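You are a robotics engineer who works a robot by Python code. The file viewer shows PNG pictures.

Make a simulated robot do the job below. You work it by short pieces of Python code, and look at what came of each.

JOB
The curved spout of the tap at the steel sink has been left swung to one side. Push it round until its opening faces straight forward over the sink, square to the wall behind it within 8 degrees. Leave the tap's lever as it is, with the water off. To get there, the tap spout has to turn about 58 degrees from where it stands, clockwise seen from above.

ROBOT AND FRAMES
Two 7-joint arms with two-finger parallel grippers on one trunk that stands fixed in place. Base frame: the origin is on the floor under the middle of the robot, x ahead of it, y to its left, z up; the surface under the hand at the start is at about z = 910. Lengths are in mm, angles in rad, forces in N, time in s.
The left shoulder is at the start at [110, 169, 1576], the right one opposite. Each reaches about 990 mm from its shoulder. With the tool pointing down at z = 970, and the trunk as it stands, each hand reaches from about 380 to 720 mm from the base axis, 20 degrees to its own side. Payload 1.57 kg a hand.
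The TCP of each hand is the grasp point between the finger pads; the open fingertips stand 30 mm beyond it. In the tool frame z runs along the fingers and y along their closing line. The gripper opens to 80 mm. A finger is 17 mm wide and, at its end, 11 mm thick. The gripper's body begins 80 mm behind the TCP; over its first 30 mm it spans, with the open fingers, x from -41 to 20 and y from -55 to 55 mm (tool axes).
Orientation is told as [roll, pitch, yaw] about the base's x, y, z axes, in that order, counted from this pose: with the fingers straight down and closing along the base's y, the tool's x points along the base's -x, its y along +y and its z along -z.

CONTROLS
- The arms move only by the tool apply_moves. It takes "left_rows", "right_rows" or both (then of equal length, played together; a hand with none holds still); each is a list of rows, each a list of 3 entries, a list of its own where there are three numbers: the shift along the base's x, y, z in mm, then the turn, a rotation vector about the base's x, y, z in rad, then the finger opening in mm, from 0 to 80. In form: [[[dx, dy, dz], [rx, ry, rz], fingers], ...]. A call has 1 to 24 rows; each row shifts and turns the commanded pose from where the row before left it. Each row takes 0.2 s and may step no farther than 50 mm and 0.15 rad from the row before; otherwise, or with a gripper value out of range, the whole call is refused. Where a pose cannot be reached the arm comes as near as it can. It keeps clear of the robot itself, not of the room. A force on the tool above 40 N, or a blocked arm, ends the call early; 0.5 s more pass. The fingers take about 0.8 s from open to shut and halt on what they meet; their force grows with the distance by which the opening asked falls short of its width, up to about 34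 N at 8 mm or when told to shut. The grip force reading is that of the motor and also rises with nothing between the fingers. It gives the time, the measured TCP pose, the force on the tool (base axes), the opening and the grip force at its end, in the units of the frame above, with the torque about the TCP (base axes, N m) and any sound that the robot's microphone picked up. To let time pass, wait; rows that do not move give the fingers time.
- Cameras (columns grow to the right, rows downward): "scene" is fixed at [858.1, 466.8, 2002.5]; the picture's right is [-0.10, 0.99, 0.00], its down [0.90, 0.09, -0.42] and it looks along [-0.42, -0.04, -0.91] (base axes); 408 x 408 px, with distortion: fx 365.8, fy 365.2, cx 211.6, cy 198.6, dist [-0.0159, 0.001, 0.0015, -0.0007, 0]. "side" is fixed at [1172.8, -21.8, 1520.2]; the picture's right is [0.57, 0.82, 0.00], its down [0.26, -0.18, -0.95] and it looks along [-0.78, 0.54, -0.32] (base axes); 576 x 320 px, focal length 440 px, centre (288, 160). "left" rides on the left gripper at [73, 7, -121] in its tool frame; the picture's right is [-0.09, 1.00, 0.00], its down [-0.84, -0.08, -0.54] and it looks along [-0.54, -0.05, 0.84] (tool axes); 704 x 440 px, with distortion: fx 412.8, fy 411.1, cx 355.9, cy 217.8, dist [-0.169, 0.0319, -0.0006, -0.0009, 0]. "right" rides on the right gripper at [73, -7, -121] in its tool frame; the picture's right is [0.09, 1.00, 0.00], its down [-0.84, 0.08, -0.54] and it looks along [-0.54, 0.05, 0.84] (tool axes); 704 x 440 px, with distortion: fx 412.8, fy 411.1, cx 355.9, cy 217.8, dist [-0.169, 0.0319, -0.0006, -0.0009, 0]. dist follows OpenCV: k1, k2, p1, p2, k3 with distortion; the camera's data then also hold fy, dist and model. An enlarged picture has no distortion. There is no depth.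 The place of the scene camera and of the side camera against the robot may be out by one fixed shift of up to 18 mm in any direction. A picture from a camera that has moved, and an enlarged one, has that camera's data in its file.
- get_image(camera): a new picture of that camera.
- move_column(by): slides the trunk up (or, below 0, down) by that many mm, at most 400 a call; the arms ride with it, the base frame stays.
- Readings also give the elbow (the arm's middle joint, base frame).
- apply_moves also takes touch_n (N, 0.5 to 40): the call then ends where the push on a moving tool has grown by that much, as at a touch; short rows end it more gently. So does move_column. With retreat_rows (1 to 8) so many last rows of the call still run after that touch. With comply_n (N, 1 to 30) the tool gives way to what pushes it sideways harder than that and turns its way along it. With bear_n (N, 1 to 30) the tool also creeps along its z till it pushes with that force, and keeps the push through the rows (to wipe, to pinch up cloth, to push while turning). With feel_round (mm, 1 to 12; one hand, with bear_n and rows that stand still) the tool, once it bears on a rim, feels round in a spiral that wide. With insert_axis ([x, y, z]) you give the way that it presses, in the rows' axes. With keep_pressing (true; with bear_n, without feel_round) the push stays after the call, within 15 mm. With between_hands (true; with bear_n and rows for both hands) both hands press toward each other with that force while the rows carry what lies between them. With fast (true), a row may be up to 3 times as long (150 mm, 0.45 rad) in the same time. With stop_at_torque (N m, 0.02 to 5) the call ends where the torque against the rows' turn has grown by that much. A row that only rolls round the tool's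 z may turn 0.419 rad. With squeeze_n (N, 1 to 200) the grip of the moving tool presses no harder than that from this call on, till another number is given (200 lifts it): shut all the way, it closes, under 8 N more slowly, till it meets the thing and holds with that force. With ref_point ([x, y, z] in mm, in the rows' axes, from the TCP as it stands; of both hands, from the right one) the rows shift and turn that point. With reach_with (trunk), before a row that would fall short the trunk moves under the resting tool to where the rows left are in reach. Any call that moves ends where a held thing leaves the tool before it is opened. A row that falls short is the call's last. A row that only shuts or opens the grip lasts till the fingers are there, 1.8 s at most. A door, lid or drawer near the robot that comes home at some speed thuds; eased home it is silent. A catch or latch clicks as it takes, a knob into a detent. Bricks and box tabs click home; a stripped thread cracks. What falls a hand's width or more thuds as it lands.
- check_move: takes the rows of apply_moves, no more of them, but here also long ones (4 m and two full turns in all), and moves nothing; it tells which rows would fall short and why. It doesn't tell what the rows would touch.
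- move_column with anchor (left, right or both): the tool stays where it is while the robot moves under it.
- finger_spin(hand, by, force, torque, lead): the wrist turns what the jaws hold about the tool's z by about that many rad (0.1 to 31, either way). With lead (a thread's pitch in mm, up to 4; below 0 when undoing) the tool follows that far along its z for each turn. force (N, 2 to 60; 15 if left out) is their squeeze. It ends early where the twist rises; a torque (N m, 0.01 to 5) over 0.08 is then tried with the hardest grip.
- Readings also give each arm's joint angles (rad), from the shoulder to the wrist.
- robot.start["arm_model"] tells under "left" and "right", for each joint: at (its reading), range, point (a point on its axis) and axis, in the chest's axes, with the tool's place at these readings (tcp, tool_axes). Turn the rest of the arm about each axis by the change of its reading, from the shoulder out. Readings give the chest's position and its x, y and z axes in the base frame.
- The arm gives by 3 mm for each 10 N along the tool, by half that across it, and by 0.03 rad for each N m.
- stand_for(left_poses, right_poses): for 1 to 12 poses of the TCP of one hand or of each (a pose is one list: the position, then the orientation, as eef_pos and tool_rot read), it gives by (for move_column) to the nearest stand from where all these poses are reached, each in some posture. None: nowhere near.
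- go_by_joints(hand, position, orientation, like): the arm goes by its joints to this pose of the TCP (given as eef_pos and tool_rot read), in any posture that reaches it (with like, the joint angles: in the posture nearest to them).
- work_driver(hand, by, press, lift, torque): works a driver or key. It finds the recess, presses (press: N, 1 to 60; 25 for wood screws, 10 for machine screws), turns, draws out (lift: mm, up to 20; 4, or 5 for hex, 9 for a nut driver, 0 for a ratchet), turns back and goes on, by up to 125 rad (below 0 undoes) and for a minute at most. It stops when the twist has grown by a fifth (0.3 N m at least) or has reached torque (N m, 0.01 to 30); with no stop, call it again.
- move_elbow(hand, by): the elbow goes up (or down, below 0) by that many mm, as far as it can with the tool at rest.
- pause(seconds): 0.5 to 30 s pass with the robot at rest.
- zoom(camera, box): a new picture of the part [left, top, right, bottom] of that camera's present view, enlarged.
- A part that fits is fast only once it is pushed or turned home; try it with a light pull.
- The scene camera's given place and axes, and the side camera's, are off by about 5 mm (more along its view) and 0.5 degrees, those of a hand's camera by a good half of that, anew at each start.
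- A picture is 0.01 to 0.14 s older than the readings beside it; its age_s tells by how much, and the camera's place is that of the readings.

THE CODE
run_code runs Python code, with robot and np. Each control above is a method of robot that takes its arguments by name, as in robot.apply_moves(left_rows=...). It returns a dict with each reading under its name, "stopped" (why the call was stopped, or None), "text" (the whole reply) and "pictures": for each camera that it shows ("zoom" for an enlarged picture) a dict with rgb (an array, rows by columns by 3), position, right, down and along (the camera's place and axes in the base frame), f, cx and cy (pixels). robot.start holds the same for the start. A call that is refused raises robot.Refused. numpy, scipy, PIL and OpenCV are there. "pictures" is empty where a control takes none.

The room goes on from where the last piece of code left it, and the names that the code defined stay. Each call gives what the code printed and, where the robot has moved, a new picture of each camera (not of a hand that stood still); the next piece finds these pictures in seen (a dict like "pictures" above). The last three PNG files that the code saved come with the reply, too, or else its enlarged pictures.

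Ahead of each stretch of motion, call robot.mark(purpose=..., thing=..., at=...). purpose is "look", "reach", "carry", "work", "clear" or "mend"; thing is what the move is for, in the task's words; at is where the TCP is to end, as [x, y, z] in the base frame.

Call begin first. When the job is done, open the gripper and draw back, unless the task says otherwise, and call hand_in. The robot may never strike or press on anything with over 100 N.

Request:
begin()

```text
The code runs in /workdir/runs/start0.
time_s: 0.0
left_eef_pos: [292.6, 713.8, 1291.7]
left_tool_rot: [-0.002, -0.001, 0.002]
left_force: [0.3, 0.3, -0.4]
left_moment: [0.01, -0.02, -0.01]
left_width: 80.1
left_grasp_force: 0.0
left_joint angles: [1.892, 0.613, -0.41, 0.07, 0.218, -0.674, -0.993]
left_elbow: [181.9, 548.2, 1518.8]
right_eef_pos: [671.8, 96.6, 1253.5]
right_tool_rot: [-0.002, -0.001, 0.001]
right_force: [0.0, 0.3, -0.2]
right_moment: [-0.02, 0.0, 0.0]
right_width: 79.8
right_grasp_force: 0.2
right_joint angles: [-0.442, 0.6, 0.0, 0.012, 0.0, -0.616, 0.44]
right_elbow: [493.5, 11.6, 1508.9]
trunk travel left (down, up): [-890.0, 0.0]
chest position: [4.4, 2.7, 1491.0]
chest axes: [[1.0, 0.0, -0.0024], [0.0, 1.0, -0.0021], [0.0024, 0.0021, 1.0]]
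at 0 s; pictures: scene, right, left, side
```

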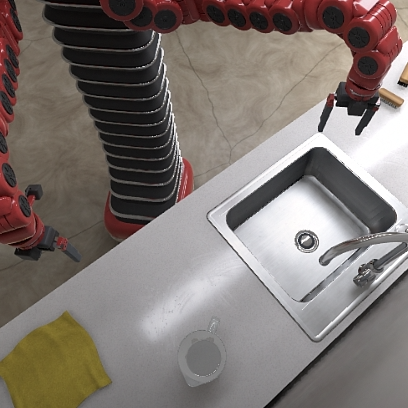

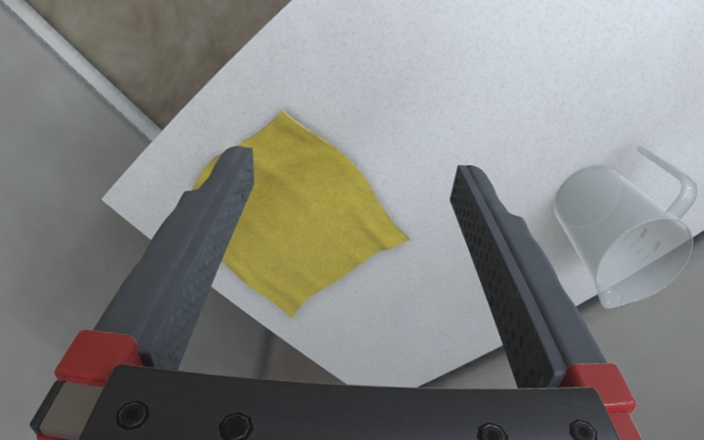

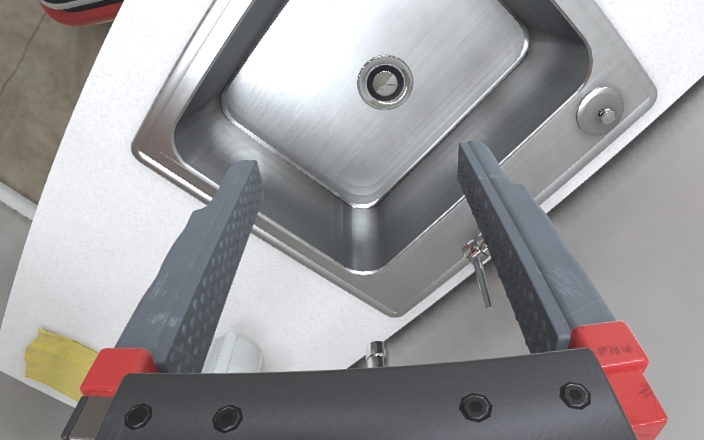

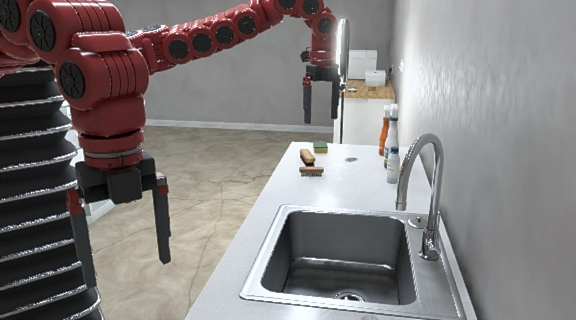

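```python
from PIL import Image
import numpy as np, cv2
S=robot.start
print(S.keys())
for k,p in S['pictures'].items():
    print(k,{a:(b if a!='rgb' else b.shape) for a,b in p.items()})
print(S['arm_model'])
z1=robot.zoom(camera='scene',box=[288,188,408,308])
z2=robot.zoom(camera='side',box=[350,120,500,270])
z3=robot.zoom(camera='scene',box=[188,120,408,350])
for z in (z1,z2,z3):
    print({a:(b if a!='rgb' else b.shape) for a,b in z['pictures']['zoom'].items()})
```

```text
dict_keys(['stopped', 'text', 'time_s', 'left_eef_pos', 'left_tool_rot', 'left_force', 'left_moment', 'left_width', 'left_grasp_force', 'left_joint angles', 'left_elbow', 'right_eef_pos', 'right_tool_rot', 'right_force', 'right_moment', 'right_width', 'right_grasp_force', 'right_joint angles', 'right_elbow', 'trunk travel left (down, up)', 'chest position', 'chest axes', 'pictures', 'arm_model'])
scene {'position': array([ 858.1,  466.8, 2002.5]), 'right': array([-0.1042,  0.9946,  0.    ]), 'down': array([ 0.9014,  0.0945, -0.4226]), 'along': array([-0.4203, -0.0441, -0.9063]), 'f': 365.8, 'cx': 211.6, 'cy': 198.6, 'fy': 365.2, 'dist': array([-0.0159,  0.001 ,  0.0015, -0.0007,  0.    ]), 'model': 'radial', 'age_s': 0.049, 'rgb': (408, 408, 3)}
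right {'position': array([ 598. ,   89.3, 1376.8]), 'right': array([-9.200e-02,  9.958e-01, -1.000e-04]), 'down': array([0.8366, 0.0774, 0.5423]), 'along': array([ 0.5399,  0.0498, -0.8402]), 'f': 412.8, 'cx': 355.9, 'cy': 217.8, 'fy': 411.1, 'dist': array([-0.169 ,  0.0319, -0.0006, -0.0009,  0.    ]), 'model': 'radial', 'age_s': 0.024, 'rgb': (440, 704, 3)}
left {'position': array([ 218.8,  721.9, 1414.5]), 'right': array([ 0.0912,  0.9958, -0.0018]), 'down': array([ 0.8371, -0.0757,  0.5416]), 'along': array([ 0.5393, -0.051 , -0.8406]), 'f': 412.8, 'cx': 355.9, 'cy': 217.8, 'fy': 411.1, 'dist': array([-0.169 ,  0.0319, -0.0006, -0.0009,  0.    ]), 'model': 'radial', 'age_s': 0.041, 'rgb': (440, 704, 3)}
side {'position': array([1172.8,  -21.8, 1520.2]), 'right': array([0.5722, 0.8201, 0.    ]), 'down': array([ 0.2608, -0.182 , -0.9481]), 'along': array([-0.7776,  0.5425, -0.318 ]), 'f': 439.6, 'cx': 288.0, 'cy': 160.0, 'age_s': 0.109, 'rgb': (320, 576, 3)}
{'left': {'at': [1.89246, 0.61279, -0.4098, 0.06929, 0.21747, -0.67387, -0.99379], 'range': [[-2.46091, 2.46091], [-0.41888, 0.64577], [-0.62832, 0.62832], [-0.29671, 0.64577], [-2.86234, 2.86234], [-0.68068, 0.68068], [-3.00197, 3.00197]], 'point': [[106.2, 166.0, 86.2], [78.9, 249.1, -65.3], [67.0, 357.3, -35.9], [179.6, 546.6, 28.9], [207.8, 590.0, 54.2], [284.8, 708.5, 20.9], [285.1, 708.7, -39.1]], 'axis': [[-0.0024, -0.0021, 1.0], [2.8461, 0.9485, 0.0089], [0.1624, -0.5053, 1.9283], [3.4834, -1.8102, -0.7676], [-0.4885, -0.7535, -0.44], [2.5158, -1.6342, 0.0055], [-0.0041, -0.003, 1.0]], 'slides': [False, False, False, False, False, False, False], 'tcp': [285.7, 709.2, -194.1], 'tool_axes': [[-1.0, -0.0009, -0.0042], [-0.0009, 1.0, 0.003], [0.0041, 0.003, -1.0]]}, 'right': {'at': [-0.4407, 0.60109, 0.00017, 0.01187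, 0.00035, -0.61645, 0.44052], 'range': [[-2.46091, 2.46091], [-0.41888, 0.64577], [-0.62832, 0.62832], [-0.29671, 0.64577], [-2.86234, 2.86234], [-0.68068, 0.68068], [-3.00197, 3.00197]], 'point': [[106.2, -172.7, 85.5], [184.6, -135.6, -67.5], [285.9, -87.9, -40.6], [487.6, 7.1, 17.2], [537.6, 30.7, 33.3], [664.5, 90.6, -17.1], [664.7, 90.8, -77.1]], 'axis': [[0.0024, 0.0021, -1.0], [1.2797, -2.7134, -0.0027], [0.4217, 0.2008, -1.9447], [1.7053, -3.6183, -0.0039], [0.8686, 0.4091, 0.2797], [1.2792, -2.7136, -0.0039], [0.004, 0.0033, -1.0]], 'slides': [False, False, False, False, False, False, False], 'tcp': [665.3, 91.3, -232.1], 'tool_axes': [[-1.0, 0.0001, -0.004], [0.0001, 1.0, 0.0033], [0.004, 0.0033, -1.0]]}}
{'position': array([ 858.1,  466.8, 2002.5]), 'right': array([-0.1042,  0.9946,  0.    ]), 'down': array([ 0.9014,  0.0945, -0.4226]), 'along': array([-0.4203, -0.0441, -0.9063]), 'f': 1232.3, 'cx': -257.8, 'cy': 36.9, 'age_s': 0.049, 'rgb': (408, 408, 3)}
{'position': array([1172.8,  -21.8, 1520.2]), 'right': array([0.5722, 0.8201, 0.    ]), 'down': array([ 0.2608, -0.182 , -0.9481]), 'along': array([-0.7776,  0.5425, -0.318 ]), 'f': 937.8, 'cx': -4.3, 'cy': 85.3, 'age_s': 0.109, 'rgb': (320, 576, 3)}
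{'position': array([ 858.1,  466.8, 2002.5]), 'right': array([-0.1042,  0.9946,  0.    ]), 'down': array([ 0.9014,  0.0945, -0.4226]), 'along': array([-0.4203, -0.0441, -0.9063]), 'f': 643.8, 'cx': 50.6, 'cy': 139.7, 'age_s': 0.049, 'rgb': (408, 408, 3)}
at 0 s; pictures: 002_zoom.png, 003_zoom.png, 004_zoom.png
```

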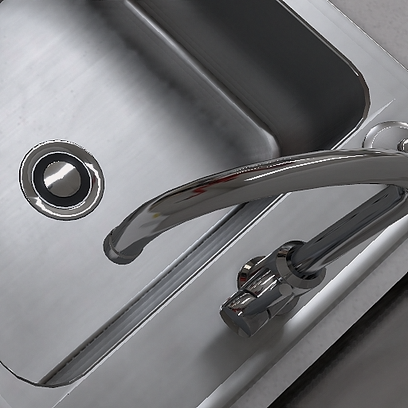

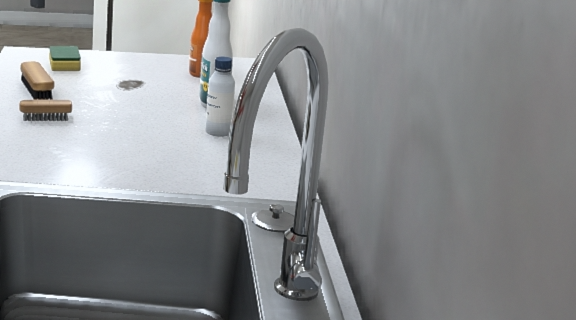

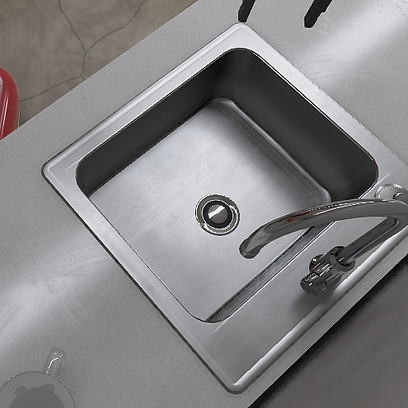

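```python
def ray(p,u,v):
    fx=p['f']; fy=p.get('fy',fx)
    if 'dist' in p and p['dist'] is not None:
        K=np.array([[fx,0,p['cx']],[0,fy,p['cy']],[0,0,1.]])
        x,y=cv2.undistortPointsIter(np.array([[[u,v]]],float),K,np.array(p['dist'],float),None,None,(3,100,1e-9))[0,0]
    else:
        x,y=(u-p['cx'])/fx,(v-p['cy'])/fy
    d=np.array(p['right'])*x+np.array(p['down'])*y+np.array(p['along'])
    return np.array(p['position'],float),d/np.linalg.norm(d)
def onz(p,u,v,z):
    o,d=ray(p,u,v); return o+d*(z-o[2])/d[2]
def tri(*rs):
    A=np.zeros((3,3));b=np.zeros(3)
    for o,d in rs:
        M=np.eye(3)-np.outer(d,d);A+=M;b+=M@o
    X=np.linalg.solve(A,b)
    return X,[np.linalg.norm((np.eye(3)-np.outer(d,d))@(X-o)) for o,d in rs]
def proj(p,X):
    X=np.atleast_2d(np.array(X,float))-p['position']
    z=X@p['along'];x=X@p['right']/z;y=X@p['down']/z
    if 'dist' in p and p['dist'] is not None:
        k1,k2,p1,p2,k3=p['dist'];r2=x*x+y*y;s=1+k1*r2+k2*r2*r2+k3*r2**3
        x,y=x*s+2*p1*x*y+p2*(r2+2*x*x),y*s+p1*(r2+2*y*y)+2*p2*x*y
    return np.stack([x*p['f']+p['cx'],y*p.get('fy',p['f'])+p['cy']],-1)
def save(p,name,k=2):
    im=Image.fromarray(p['rgb']); im.resize((im.width*k,im.height*k),Image.LANCZOS).save(name)
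Z1=z1['pictures']['zoom'];Z2=z2['pictures']['zoom'];Z3=z3['pictures']['zoom']
Z4=robot.zoom(camera='side',box=[390,205,480,270])['pictures']['zoom']
Z5=robot.zoom(camera='left',box=[330,210,560,390])['pictures']['zoom']
save(Z4,'a.png');save(Z5,'b.png');save(Z2,'c.png')
print(tri(ray(Z1,121,248),ray(Z2,236,188)))
print(tri(ray(Z1,300,264),ray(Z2,301,234)))
print(tri(ray(Z1,262,283),ray(Z2,296,288)))
sc=S['pictures']['scene'];sd=S['pictures']['side'];lf=S['pictures']['left']
print([onz(Z3,*q,912) for q in [(39,170),(240,20),(234,396)]])
```

```text
(array([ 575.1522068 ,  718.86537176, 1096.28385448]), [np.float64(8.762377275944766), np.float64(8.762377275944825)])
(array([532.24492623, 906.14595029, 967.16692033]), [np.float64(10.794143644811951), np.float64(10.794143644811674)])
(array([532.26761607, 904.48590192, 890.86176373]), [np.float64(8.378668517812063), np.float64(8.37866851781182)])
[array([415.39718378, 399.01309269, 912.        ]), array([ 43.18374644, 771.04438223, 912.        ]), array([765.61464364, 747.76598408, 912.        ])]
at 0 s; pictures: a.png, b.png, c.png
```

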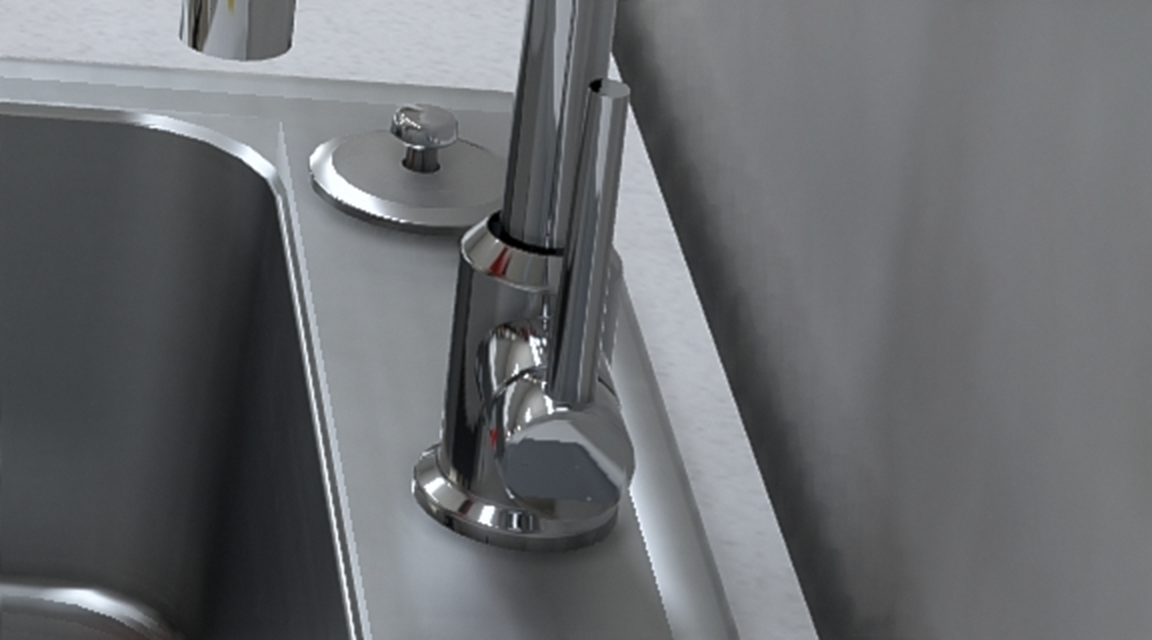

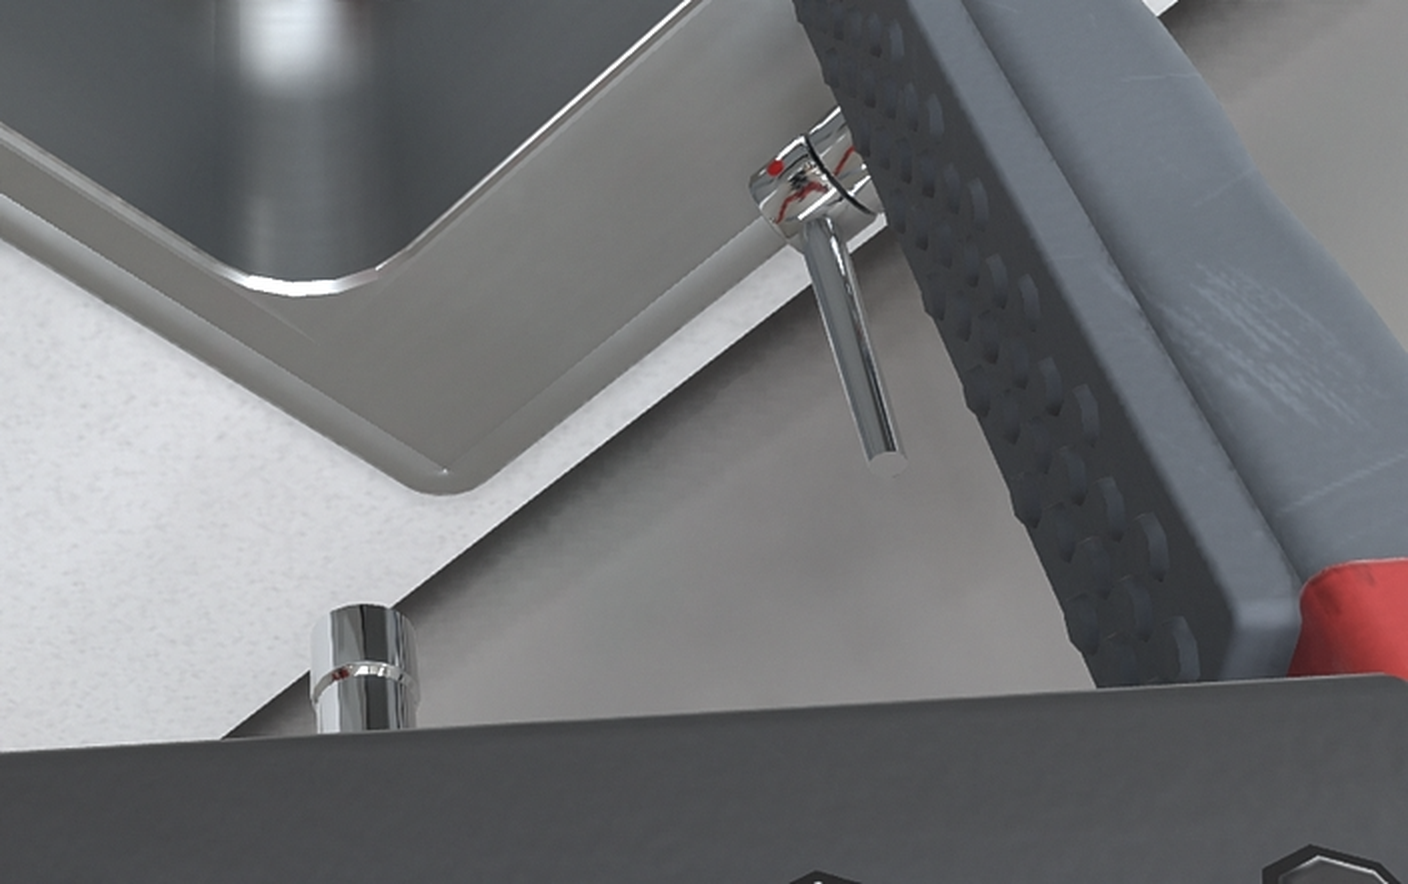

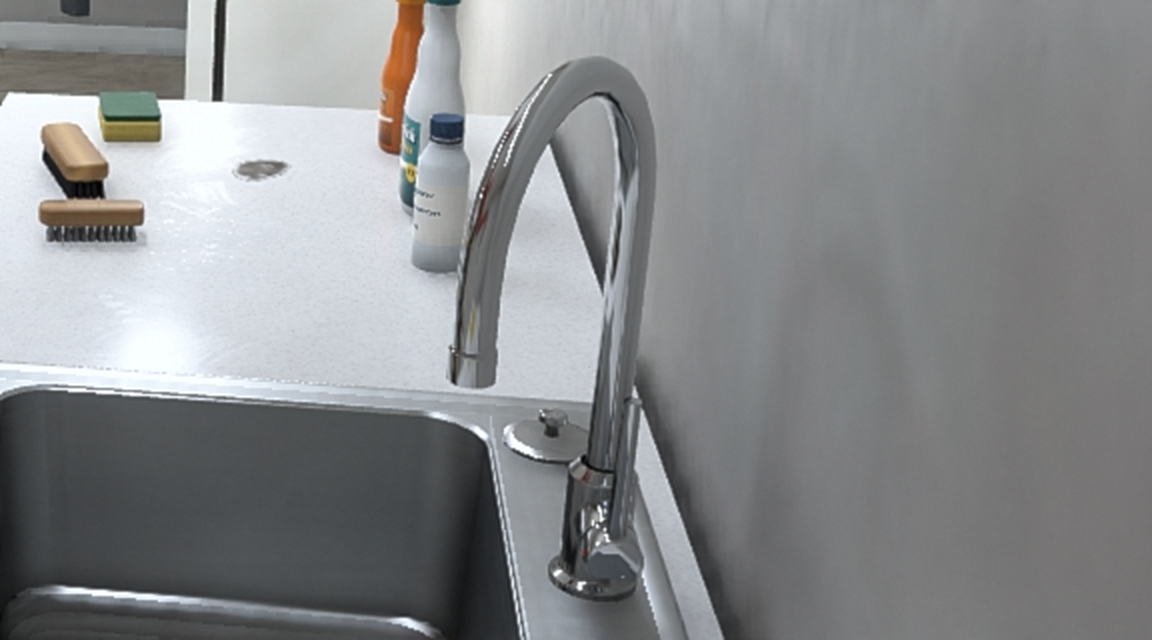

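```python
print('nozzle L+side',tri(ray(Z5,182,310),ray(Z4,119,22)))
print('nozzle L+scene',tri(ray(Z5,182,310),ray(Z1,120,249)))
print('lever top L+side',tri(ray(Z5,443.5,231),ray(Z4,304.5,44)))
Z6=robot.zoom(camera='left',box=[100,0,704,378])['pictures']['zoom']
Z7=robot.zoom(camera='side',box=[220,176,480,320])['pictures']['zoom']
save(Z6,'a.png');save(Z7,'b.png');save(Z3,'c.png',3)
```

```text
nozzle L+side (array([ 582.1851579 ,  706.82823241, 1104.89794791]), [np.float64(7.704308749970721), np.float64(7.704308749970595)])
nozzle L+scene (array([ 586.67391348,  715.73269228, 1109.72062656]), [np.float64(3.684571388939971), np.float64(3.6845713889398133)])
lever top L+side (array([ 585.33390513,  844.7570809 , 1059.36730269]), [np.float64(9.181755613915387), np.float64(9.181755613915387)])
at 0 s; pictures: a.png, b.png, c.png
```

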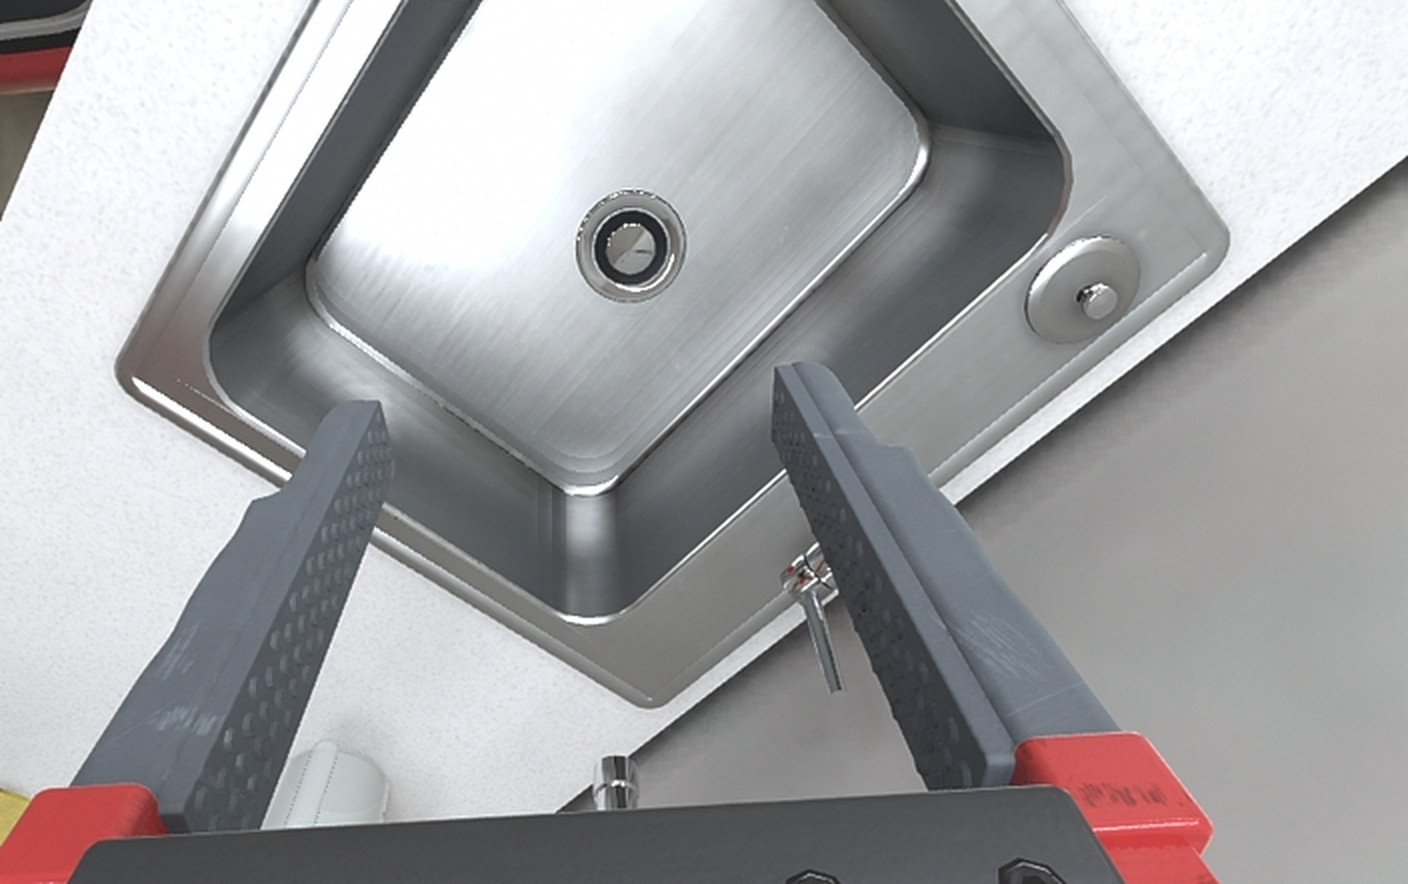

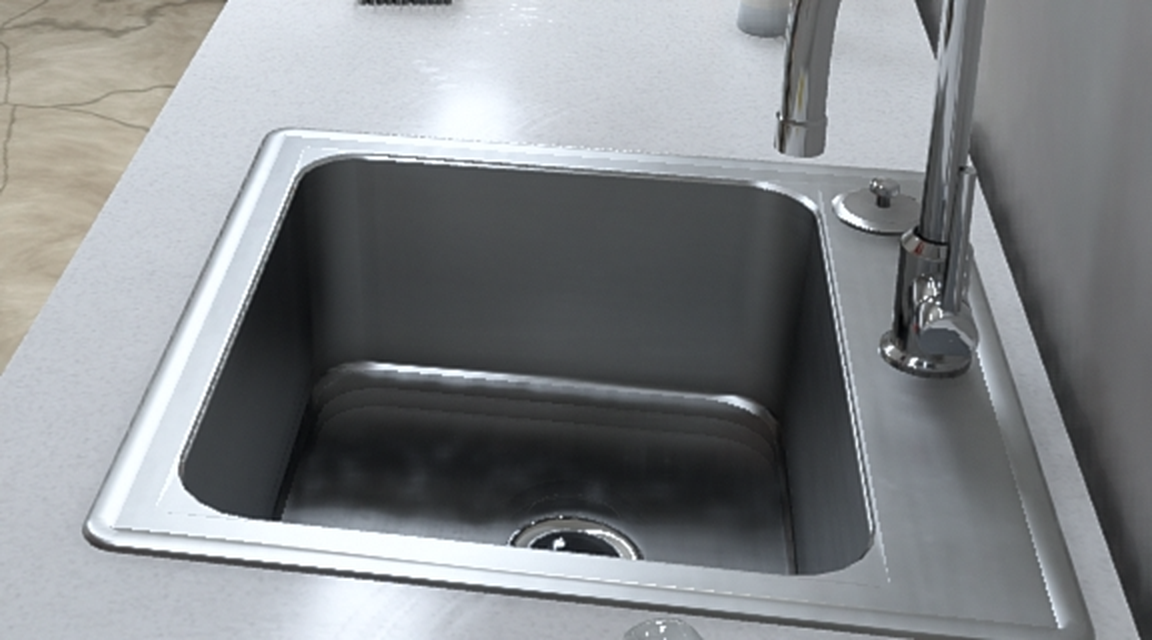

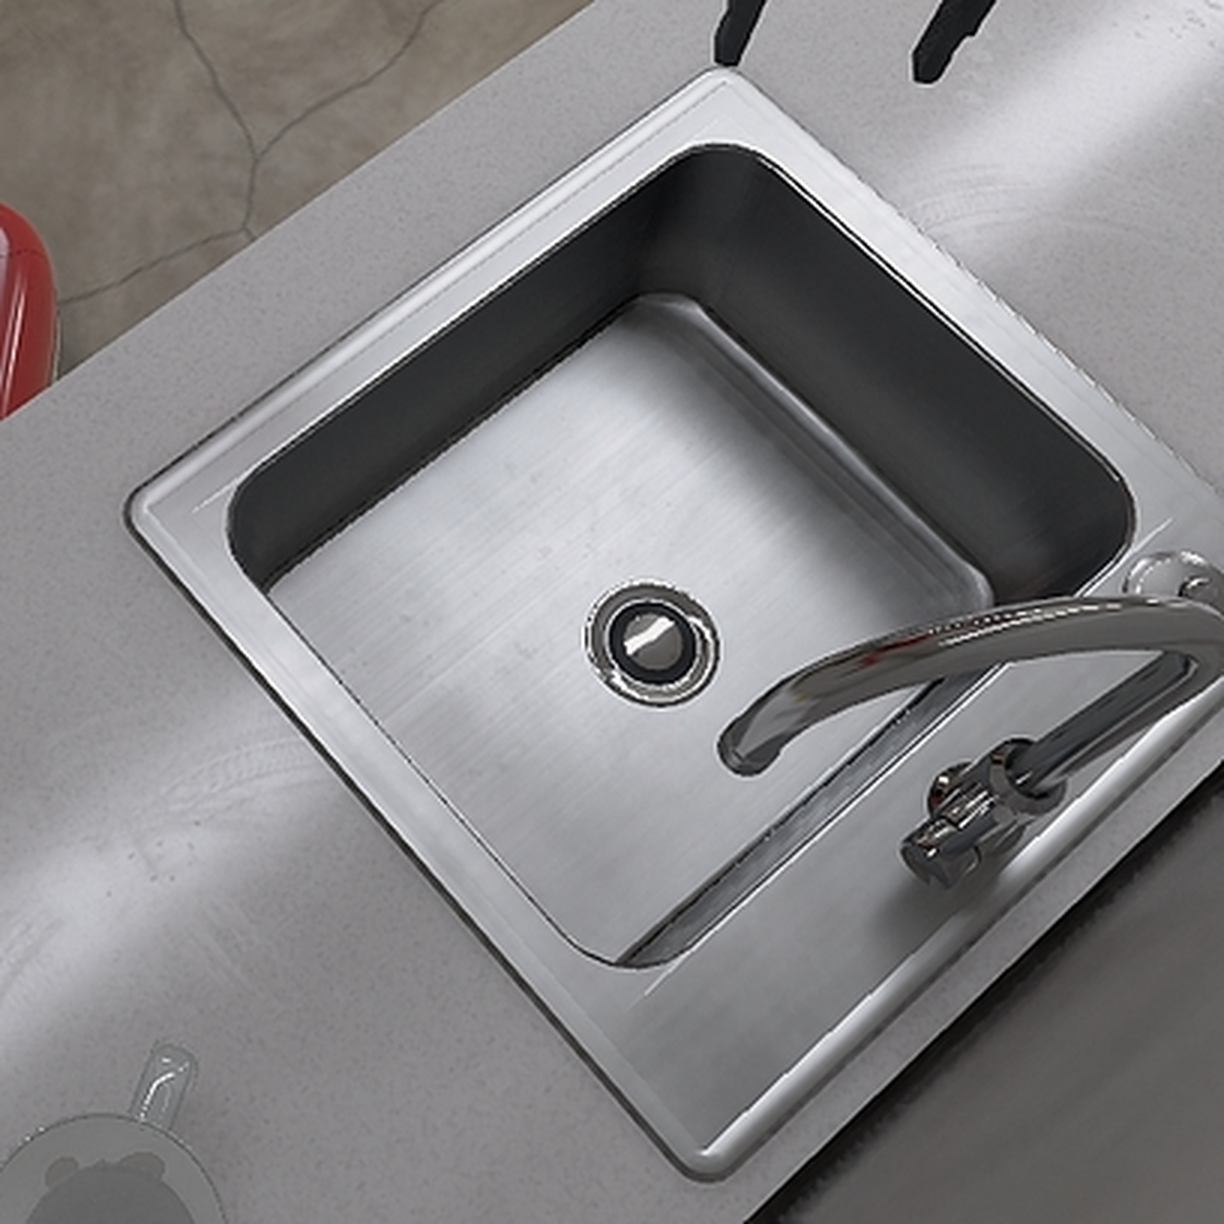

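```python
from scipy.optimize import least_squares
from scipy.spatial.transform import Rotation as R
Z8=robot.zoom(camera='side',box=[270,70,378,130])['pictures']['zoom']
Z9=robot.zoom(camera='side',box=[40,180,256,300])['pictures']['zoom']
Z10=robot.zoom(camera='scene',box=[300,80,380,160])['pictures']['zoom']
Lp=np.array(S['left_eef_pos']);Rp=np.array(S['right_eef_pos'])
def draw(p,pts,name,k=2):
    im=np.array(Image.fromarray(p['rgb']).resize((p['rgb'].shape[1]*k,p['rgb'].shape[0]*k),Image.LANCZOS))
    for u,v in proj(p,pts):
        if abs(u)<1e4 and abs(v)<1e4: cv2.circle(im,(int(round((u+.5)*k)),int(round((v+.5)*k))),3,(0,255,0),-1)
    Image.fromarray(im).save(name)
tl=[Lp+[0,s*45,-30] for s in(-1,1)];tr=[Rp+[0,s*45,-30] for s in(-1,1)]
draw(Z8,tl,'a.png');draw(Z9,tr,'b.png');draw(Z10,tl,'c.png')
```

```text
at 0 s; pictures: a.png, b.png, c.png
```

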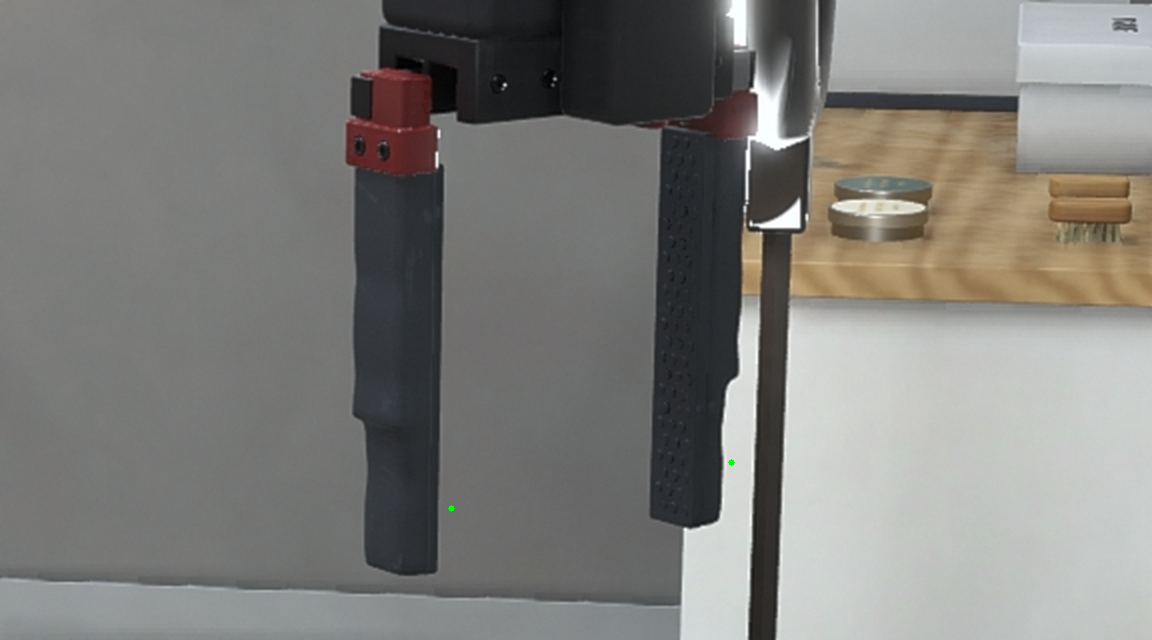

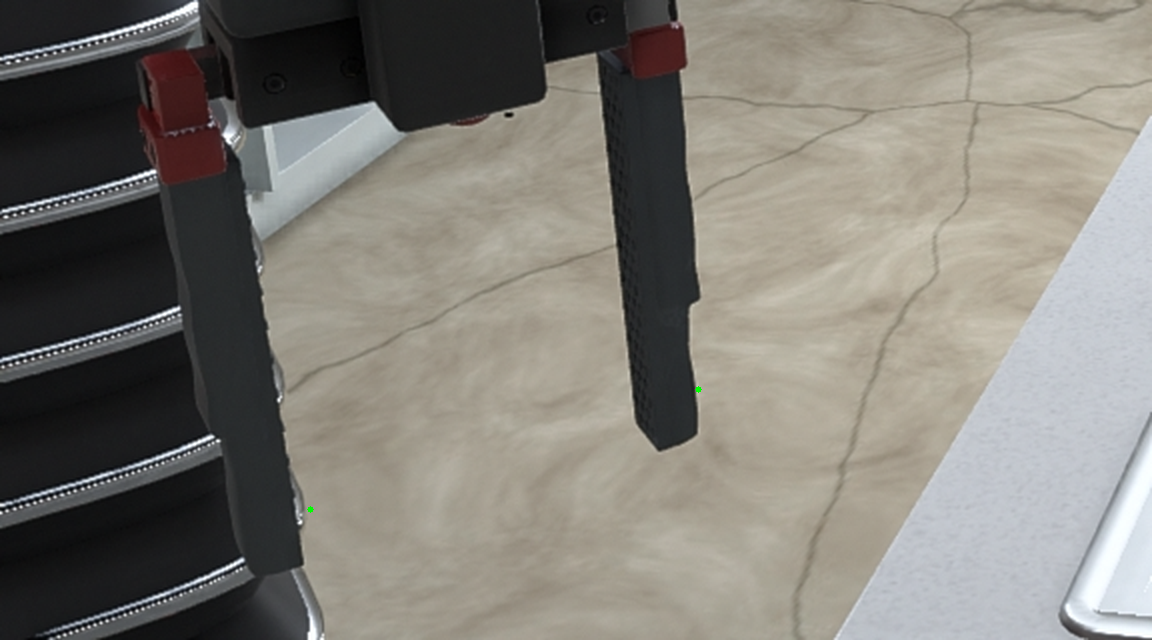

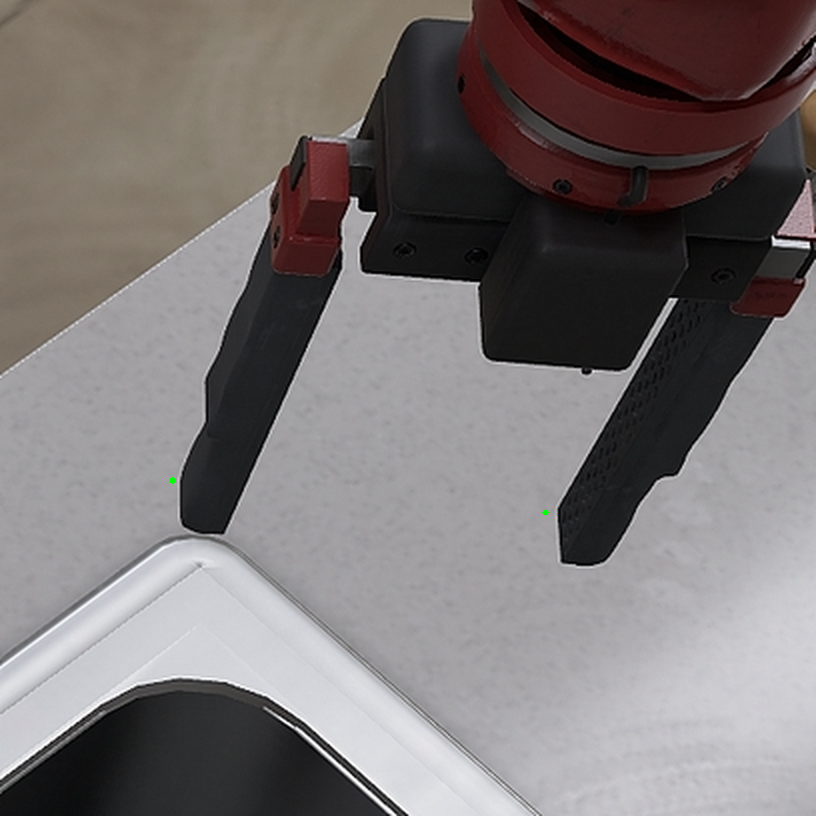

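```python
def px(u,v,k): return ((u+.5)/k-.5,(v+.5)/k-.5)
obs=[ # name, cam, picture, uv
('A','left',Z6,px(116,376,2)),('A','scene',Z3,px(123,516,3)),('A','side',Z7,px(86,541,2)),
('B','scene',Z3,px(722,66,3)),('B','side',Z7,px(272,130,2)),
('C','left',Z6,px(650,707,2)),('C','scene',Z3,px(708,1182,3)),
('drain','left',Z6,px(631,245,2)),('drain','scene',Z3,px(652,642,3)),
('plug','left',Z6,px(1100,301,2)),('plug','side',Z4,px(425,117,2)),
('noz','left',Z5,px(364,630,2)),('noz','side',Z4,px(237,36,2)),('noz','scene',Z1,(121,248)),
('lev','left',Z5,px(887,462,2)),('lev','side',Z4,px(609,88,2)),
('col','scene',Z1,(302,264)),('col','side',Z4,px(543,230,2)),
('foot','scene',Z1,(264,283)),('foot','side',Z4,px(516,490,2)),
('tl0','side',Z8,px(402,566,2)),('tl1','side',Z8,px(685,519,2)),
('tr0','side',Z9,px(272,562,2)),('tr1','side',Z9,px(666,432,2)),
('tl0','scene',Z10,px(203,517,2)),('tl1','scene',Z10,px(583,548,2)),
]
known={'tl0':tl[0],'tl1':tl[1],'tr0':tr[0],'tr1':tr[1]}
names=[n for n in dict.fromkeys(o[0] for o in obs) if n not in known]
cams=['scene','side','left']
def corr(p,c):
    q=dict(p);Rm=R.from_rotvec(c[3:]).as_matrix()
    q['position']=p['position']+c[:3]
    for a in('right','down','along'): q[a]=Rm@p[a]
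    return q
X0={n:tri(*[ray(o[2],*o[3]) for o in obs if o[0]==n])[0] for n in names}
def unpack(x):
    C={c:x[6*i:6*i+6] for i,c in enumerate(cams)}
    P={n:x[18+3*i:21+3*i] for i,n in enumerate(names)};P.update(known);return C,P
def res(x):
    C,P=unpack(x);r=[]
    for n,c,p,uv in obs:
        o,d=ray(corr(p,C[c]),*uv);v=P[n]-o;r+=list((v-d*(v@d))/1.2)
    for c in cams:
        r+=list(C[c][:3]/(3 if c=='left' else 11));r+=list(C[c][3:]/(.004 if c=='left' else .007))
    r+=[(P['A'][2]-P['B'][2])/1.5,(P['A'][2]-P['C'][2])/1.5]
    r+=list((P['col'][:2]-P['foot'][:2])/1.)
    return np.array(r)
sol=least_squares(res,np.r_[np.zeros(18),np.concatenate([X0[n] for n in names])],x_scale='jac')
C,P=unpack(sol.x);np.set_printoptions(precision=3,suppress=True)
print(sol.cost,C);print(P)
print(np.abs(sol.fun[:3*len(obs)]).reshape(-1,3).max(1))
ang=lambda v:np.degrees(np.arctan2(v[1],v[0]))
print('spout',ang(P['noz']-P['col']),np.linalg.norm((P['noz']-P['col'])[:2]))
print('fwd',ang(P['A']-P['C']),'front edge',ang(P['B']-P['A']))
zc=P['A'][2]
cZ6=corr(Z6,C['left']);cZ3=corr(Z3,C['scene']);cZ7=corr(Z7,C['side'])
a,b=onz(cZ6,*px(556,812,2),zc),onz(cZ6,*px(1407,156,2),zc);print('wall L',a,b,ang(b-a))
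a,b=onz(cZ3,*px(744,1222,3),zc),onz(cZ3,*px(1222,758,3),zc);print('wall scene',a,b,ang(b-a))
a,b=onz(cZ3,*px(2,420,3),zc),onz(cZ3,*px(595,1,3),zc);print('front scene',a,b,ang(b-a))
a,b=onz(cZ7,*px(1,376,2),zc),onz(cZ7,*px(227,1,2),zc);print('front side',a,b,ang(b-a))
```

```text
8.69998343427227 {'scene': array([ 0.205, -7.376,  7.804, -0.006,  0.005, -0.001]), 'side': array([ 0.346,  4.995,  7.857,  0.004,  0.003, -0.006]), 'left': array([ 2.112, -2.041, -0.338, -0.   , -0.001,  0.   ])}
{'A': array([406.843, 389.007, 910.38 ]), 'B': array([ 32.907, 762.299, 910.443]), 'C': array([756.252, 738.905, 910.65 ]), 'drain': array([394.8  , 750.658, 740.306]), 'plug': array([ 402.817, 1023.678,  938.661]), 'noz': array([ 582.449,  709.474, 1116.455]), 'lev': array([ 587.515,  846.834, 1068.488]), 'col': array([542.558, 891.046, 997.118]), 'foot': array([542.022, 890.732, 918.922]), 'tl0': array([ 292.6,  668.8, 1261.7]), 'tl1': array([ 292.6,  758.8, 1261.7]), 'tr0': array([ 671.8,   51.6, 1223.5]), 'tr1': array([ 671.8,  141.6, 1223.5])}
[0.477 0.803 0.408 0.324 0.324 0.263 0.263 0.211 0.211 0.244 0.244 0.545
 0.255 0.7   0.323 0.323 0.827 0.184 1.465 0.822 0.466 0.302 0.433 0.55
 0.595 1.141]
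spout -77.60900251905268 185.90232547944578
fwd -134.959926892253 front edge 135.04937511410083
wall L [896.459 639.427 910.38 ] [ 341.106 1196.707  910.38 ] 134.90075780660956
wall scene [773.942 757.742 910.38 ] [ 494.547 1040.02   910.38 ] 134.70593089930188
front scene [350.634 305.803 910.38 ] [-13.398 675.428 910.38 ] 134.56320402409057
front side [234.946 427.037 910.38 ] [-228.387  890.753  910.38 ] 134.9763047542057
at 0 s; pictures: none, as the robot has not moved
```

```python
piv=np.array([542.3,890.9,0]);a0=np.radians(-77.4)
cZ2=corr(Z2,C['side']);cZ1=corr(Z1,C['scene'])
def er(a): return np.array([np.cos(a),np.sin(a),0])
def et(a): return np.array([-np.sin(a),np.cos(a),0])  # anticlockwise tangent
def onplane(p,u,v,a):
    o,d=ray(p,u,v);n=et(a);X=o+d*((piv-o)@n)/(d@n);return (X-piv)@er(a),X[2]
for q in [(473,352),(477,290),(487,230),(505,170),(535,115),(565,85),(598,75),(625,100),(635,160),(630,260)]:
    print('side',np.array(onplane(cZ2,*px(*q,2),a0)))
for q in [(135,230),(160,213),(200,196),(250,181),(300,172),(350,167),(400,168)]:
    print('scene',np.array(onplane(cZ1,*q,a0)))
print('tube dia',21*np.linalg.norm(P['noz']-cZ2['position'])/cZ2['f']*0.96)
for yaw in (0,0.22,0.8,-1.35,1.79):
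  for z in (1210,1260,1320):
    tgt=piv+er(a0)*170+et(a0)*40+[0,0,z]
    r=robot.check_move(left_rows=[[list(tgt-Lp),[0,0,yaw],0]])
    print(yaw,tgt,r['text'][:400])
```

```text
side [ 187.336 1132.003]
side [ 189.061 1167.321]
side [ 183.945 1198.85 ]
side [ 169.999 1227.811]
side [ 141.716 1251.008]
side [ 109.623 1260.549]
side [  69.646 1257.962]
side [  30.107 1235.384]
side [   6.52  1194.212]
side [  -3.037 1129.519]
scene [ 191.262 1168.443]
scene [ 184.883 1206.01 ]
scene [ 167.589 1236.611]
scene [ 142.185 1258.145]
scene [ 112.387 1265.432]
scene [  78.915 1263.663]
scene [  38.328 1247.989]
tube dia 21.98410660239023
0 [ 618.421  733.72  1210.   ] left hand would fall short: row 1 (row 1: the arm can't take that pose from this posture; short by 236.0 mm and 0.0 rad; no clear posture reaches the last pose from here; with reach_with the robot looks for a place from which the rows are in reach)
0 [ 618.421  733.72  1260.   ] left hand would fall short: row 1 (row 1: joint 2 at its end (1 is at the shoulder); short by 234.0 mm and 0.0 rad; no clear posture reaches the last pose from here; with reach_with the robot looks for a place from which the rows are in reach)
0 [ 618.421  733.72  1320.   ] left hand would fall short: row 1 (row 1: joint 2 at its end (1 is at the shoulder); short by 242.0 mm and 0.0 rad; no clear posture reaches the last pose from here; with reach_with the robot looks for a place from which the rows are in reach)
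0.22 [ 618.421  733.72  1210.   ] left hand would fall short: row 1 (row 1: the arm can't take that pose from this posture; short by 235.0 mm and 0.157 rad; no clear posture reaches the last pose from here; with reach_with the robot looks for a place from which the rows are in reach)
0.22 [ 618.421  733.72  1260.   ] left hand would fall short: row 1 (row 1: the arm can't take that pose from this posture; short by 233.0 mm and 0.157 rad; no clear posture reaches the last pose from here; with reach_with the robot looks for a place from which the rows are in reach)
0.22 [ 618.421  733.72  1320.   ] left hand would fall short: row 1 (row 1: joint 6 at its end (1 is at the shoulder); short by 240.0 mm and 0.157 rad; no clear posture reaches the last pose from here; with reach_with the robot looks for a place from which the rows are in reach)
0.8 [ 618.421  733.72  1210.   ] left hand would fall short: row 1 (row 1: the arm can't take that pose from this posture; short by 236.0 mm and 0.559 rad; no clear posture reaches the last pose from here; with reach_with the robot looks for a place from which the rows are in reach)
0.8 [ 618.421  733.72  1260.   ] left hand would fall short: row 1 (row 1: joint 2 at its end (1 is at the shoulder); short by 233.0 mm and 0.576 rad; no clear posture reaches the last pose from here; with reach_with the robot looks for a place from which the rows are in reach)
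0.8 [ 618.421  733.72  1320.   ] left hand would fall short: row 1 (row 1: joint 2 at its end (1 is at the shoulder); short by 240.0 mm and 0.593 rad; no clear posture reaches the last pose from here; with reach_with the robot looks for a place from which the rows are in reach)
-1.35 [ 618.421  733.72  1210.   ] left hand would fall short: row 1 (row 1: the arm can't take that pose from this posture; short by 235.0 mm and 0.96 rad; no clear posture reaches the last pose from here; with reach_with the robot looks for a place from which the rows are in reach)
-1.35 [ 618.421  733.72  1260.   ] left hand would fall short: row 1 (row 1: the arm can't take that pose from this posture; short by 231.0 mm and 0.96 rad; no clear posture reaches the last pose from here; with reach_with the robot looks for a place from which the rows are in reach)
-1.35 [ 618.421  733.72  1320.   ] left hand would fall short: row 1 (row 1: the arm can't take that pose from this posture; short by 241.0 mm and 0.995 rad; no clear posture reaches the last pose from here; with reach_with the robot looks for a place from which the rows are in reach)
1.79 [ 618.421  733.72  1210.   ] left hand would fall short: row 1 (row 1: the arm can't take that pose from this posture; short by 235.0 mm and 1.239 rad; no clear posture reaches the last pose from here; with reach_with the robot looks for a place from which the rows are in reach)
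1.79 [ 618.421  733.72  1260.   ] left hand would fall short: row 1 (row 1: joint 6 at its end (1 is at the shoulder); short by 235.0 mm and 1.274 rad; no clear posture reaches the last pose from here; with reach_with the robot looks for a place from which the rows are in reach)
1.79 [ 618.421  733.72  1320.   ] left hand would fall short: row 1 (row 1: joint 6 at its end (1 is at the shoulder); short by 239.0 mm and 1.292 rad; no clear posture reaches the last pose from here; with reach_with the robot looks for a place from which the rows are in reach)
at 0 s; pictures: scene, side
```

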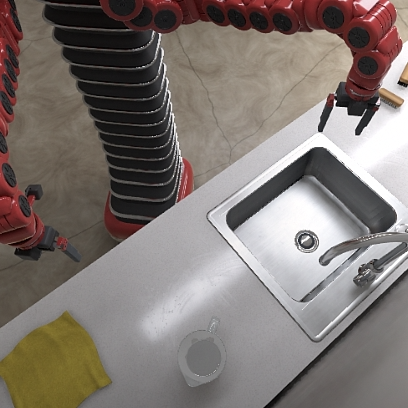

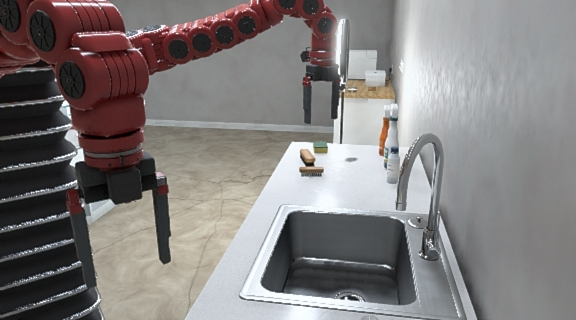

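```python
R0=np.diag([-1.,1,-1])
def toolR(rpy): return R.from_euler('xyz',rpy).as_matrix()@R0
def aim(az,el): # fingers at azimuth az, el degrees below level, closing line level, camera underneath
    return R.from_euler('xyz',[0,-np.radians(90-el),np.radians(az)]).as_matrix()@R0
def rows_from(poses,p0,Rm0,ws):
    rows=[]
    for (p,Rm),w in zip(poses,ws):
        rows.append([[float(v) for v in p-p0],[float(v) for v in R.from_matrix(Rm@Rm0.T).as_rotvec()],float(w)]);p0,Rm0=p,Rm
    return rows
RL=toolR(S['left_tool_rot'])
rad=186.;zc=1160.
def pushpose(adeg,az,el,gap=0,back=0,z=zc):
    Rm=aim(az,el);n=piv+er(np.radians(adeg))*rad+[0,0,z]
    return n-Rm[:,1]*(11+13+gap)-Rm[:,2]*back,Rm
for az in (55,65,75,85):
  for el in (20,30,40):
    ps=[pushpose(-77.5,az,el,20,90),pushpose(-77.5,az,el,15)]+[pushpose(a,az+(55-az)*t,el) for a,t in zip(np.linspace(-77.5,-135,5),np.linspace(0,1,5))]+[pushpose(-135,55,el,25,100)]
    r=robot.check_move(left_rows=rows_from(ps,Lp,RL,[0]*9))
    print(az,el,ps[1][0],r['text'][:330])
```

```text
55 20 [ 614.505  686.939 1160.   ] left hand would fall short: row 1 (row 1: joint 3, 6 at its end (1 is at the shoulder); short by 237.0 mm and 1.152 rad; another posture of the arm reaches the last pose; with reach_with the robot looks for a place from which the rows are in reach)
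55 30 [ 614.505  686.939 1160.   ] left hand would fall short: row 1 (row 1: joint 3, 6 at its end (1 is at the shoulder); short by 217.0 mm and 0.977 rad; another posture of the arm reaches the last pose; with reach_with the robot looks for a place from which the rows are in reach)
55 40 [ 614.505  686.939 1160.   ] every row is in reach
65 20 [ 617.904  692.827 1160.   ] left hand would fall short: row 1 (row 1: joint 3, 6 at its end (1 is at the shoulder); short by 253.0 mm and 1.257 rad; another posture of the arm reaches the last pose; with reach_with the robot looks for a place from which the rows are in reach)
65 30 [ 617.904  692.827 1160.   ] left hand would fall short: row 1 (row 1: joint 3, 6 at its end (1 is at the shoulder); short by 235.0 mm and 1.1 rad; another posture of the arm reaches the last pose; with reach_with the robot looks for a place from which the rows are in reach)
65 40 [ 617.904  692.827 1160.   ] every row is in reach
75 20 [ 620.229  699.215 1160.   ] left hand would fall short: row 1 (row 1: joint 3, 6 at its end (1 is at the shoulder); short by 268.0 mm and 1.361 rad; another posture of the arm reaches the last pose; with reach_with the robot looks for a place from which the rows are in reach)
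75 30 [ 620.229  699.215 1160.   ] left hand would fall short: row 1 (row 1: joint 3, 6 at its end (1 is at the shoulder); short by 249.0 mm and 1.204 rad; another posture of the arm reaches the last pose; with reach_with the robot looks for a place from which the rows are in reach)
75 40 [ 620.229  699.215 1160.   ] every row is in reach
85 20 [ 621.409  705.91  1160.   ] left hand would fall short: row 1 (row 1: joint 3, 6 at its end (1 is at the shoulder); short by 280.0 mm and 1.449 rad; another posture of the arm reaches the last pose; with reach_with the robot looks for a place from which the rows are in reach)
85 30 [ 621.409  705.91  1160.   ] left hand would fall short: row 1 (row 1: joint 3, 6 at its end (1 is at the shoulder); short by 258.0 mm and 1.292 rad; another posture of the arm reaches the last pose; with reach_with the robot looks for a place from which the rows are in reach)
85 40 [ 621.409  705.91  1160.   ] every row is in reach
at 0 s; pictures: scene, side
```

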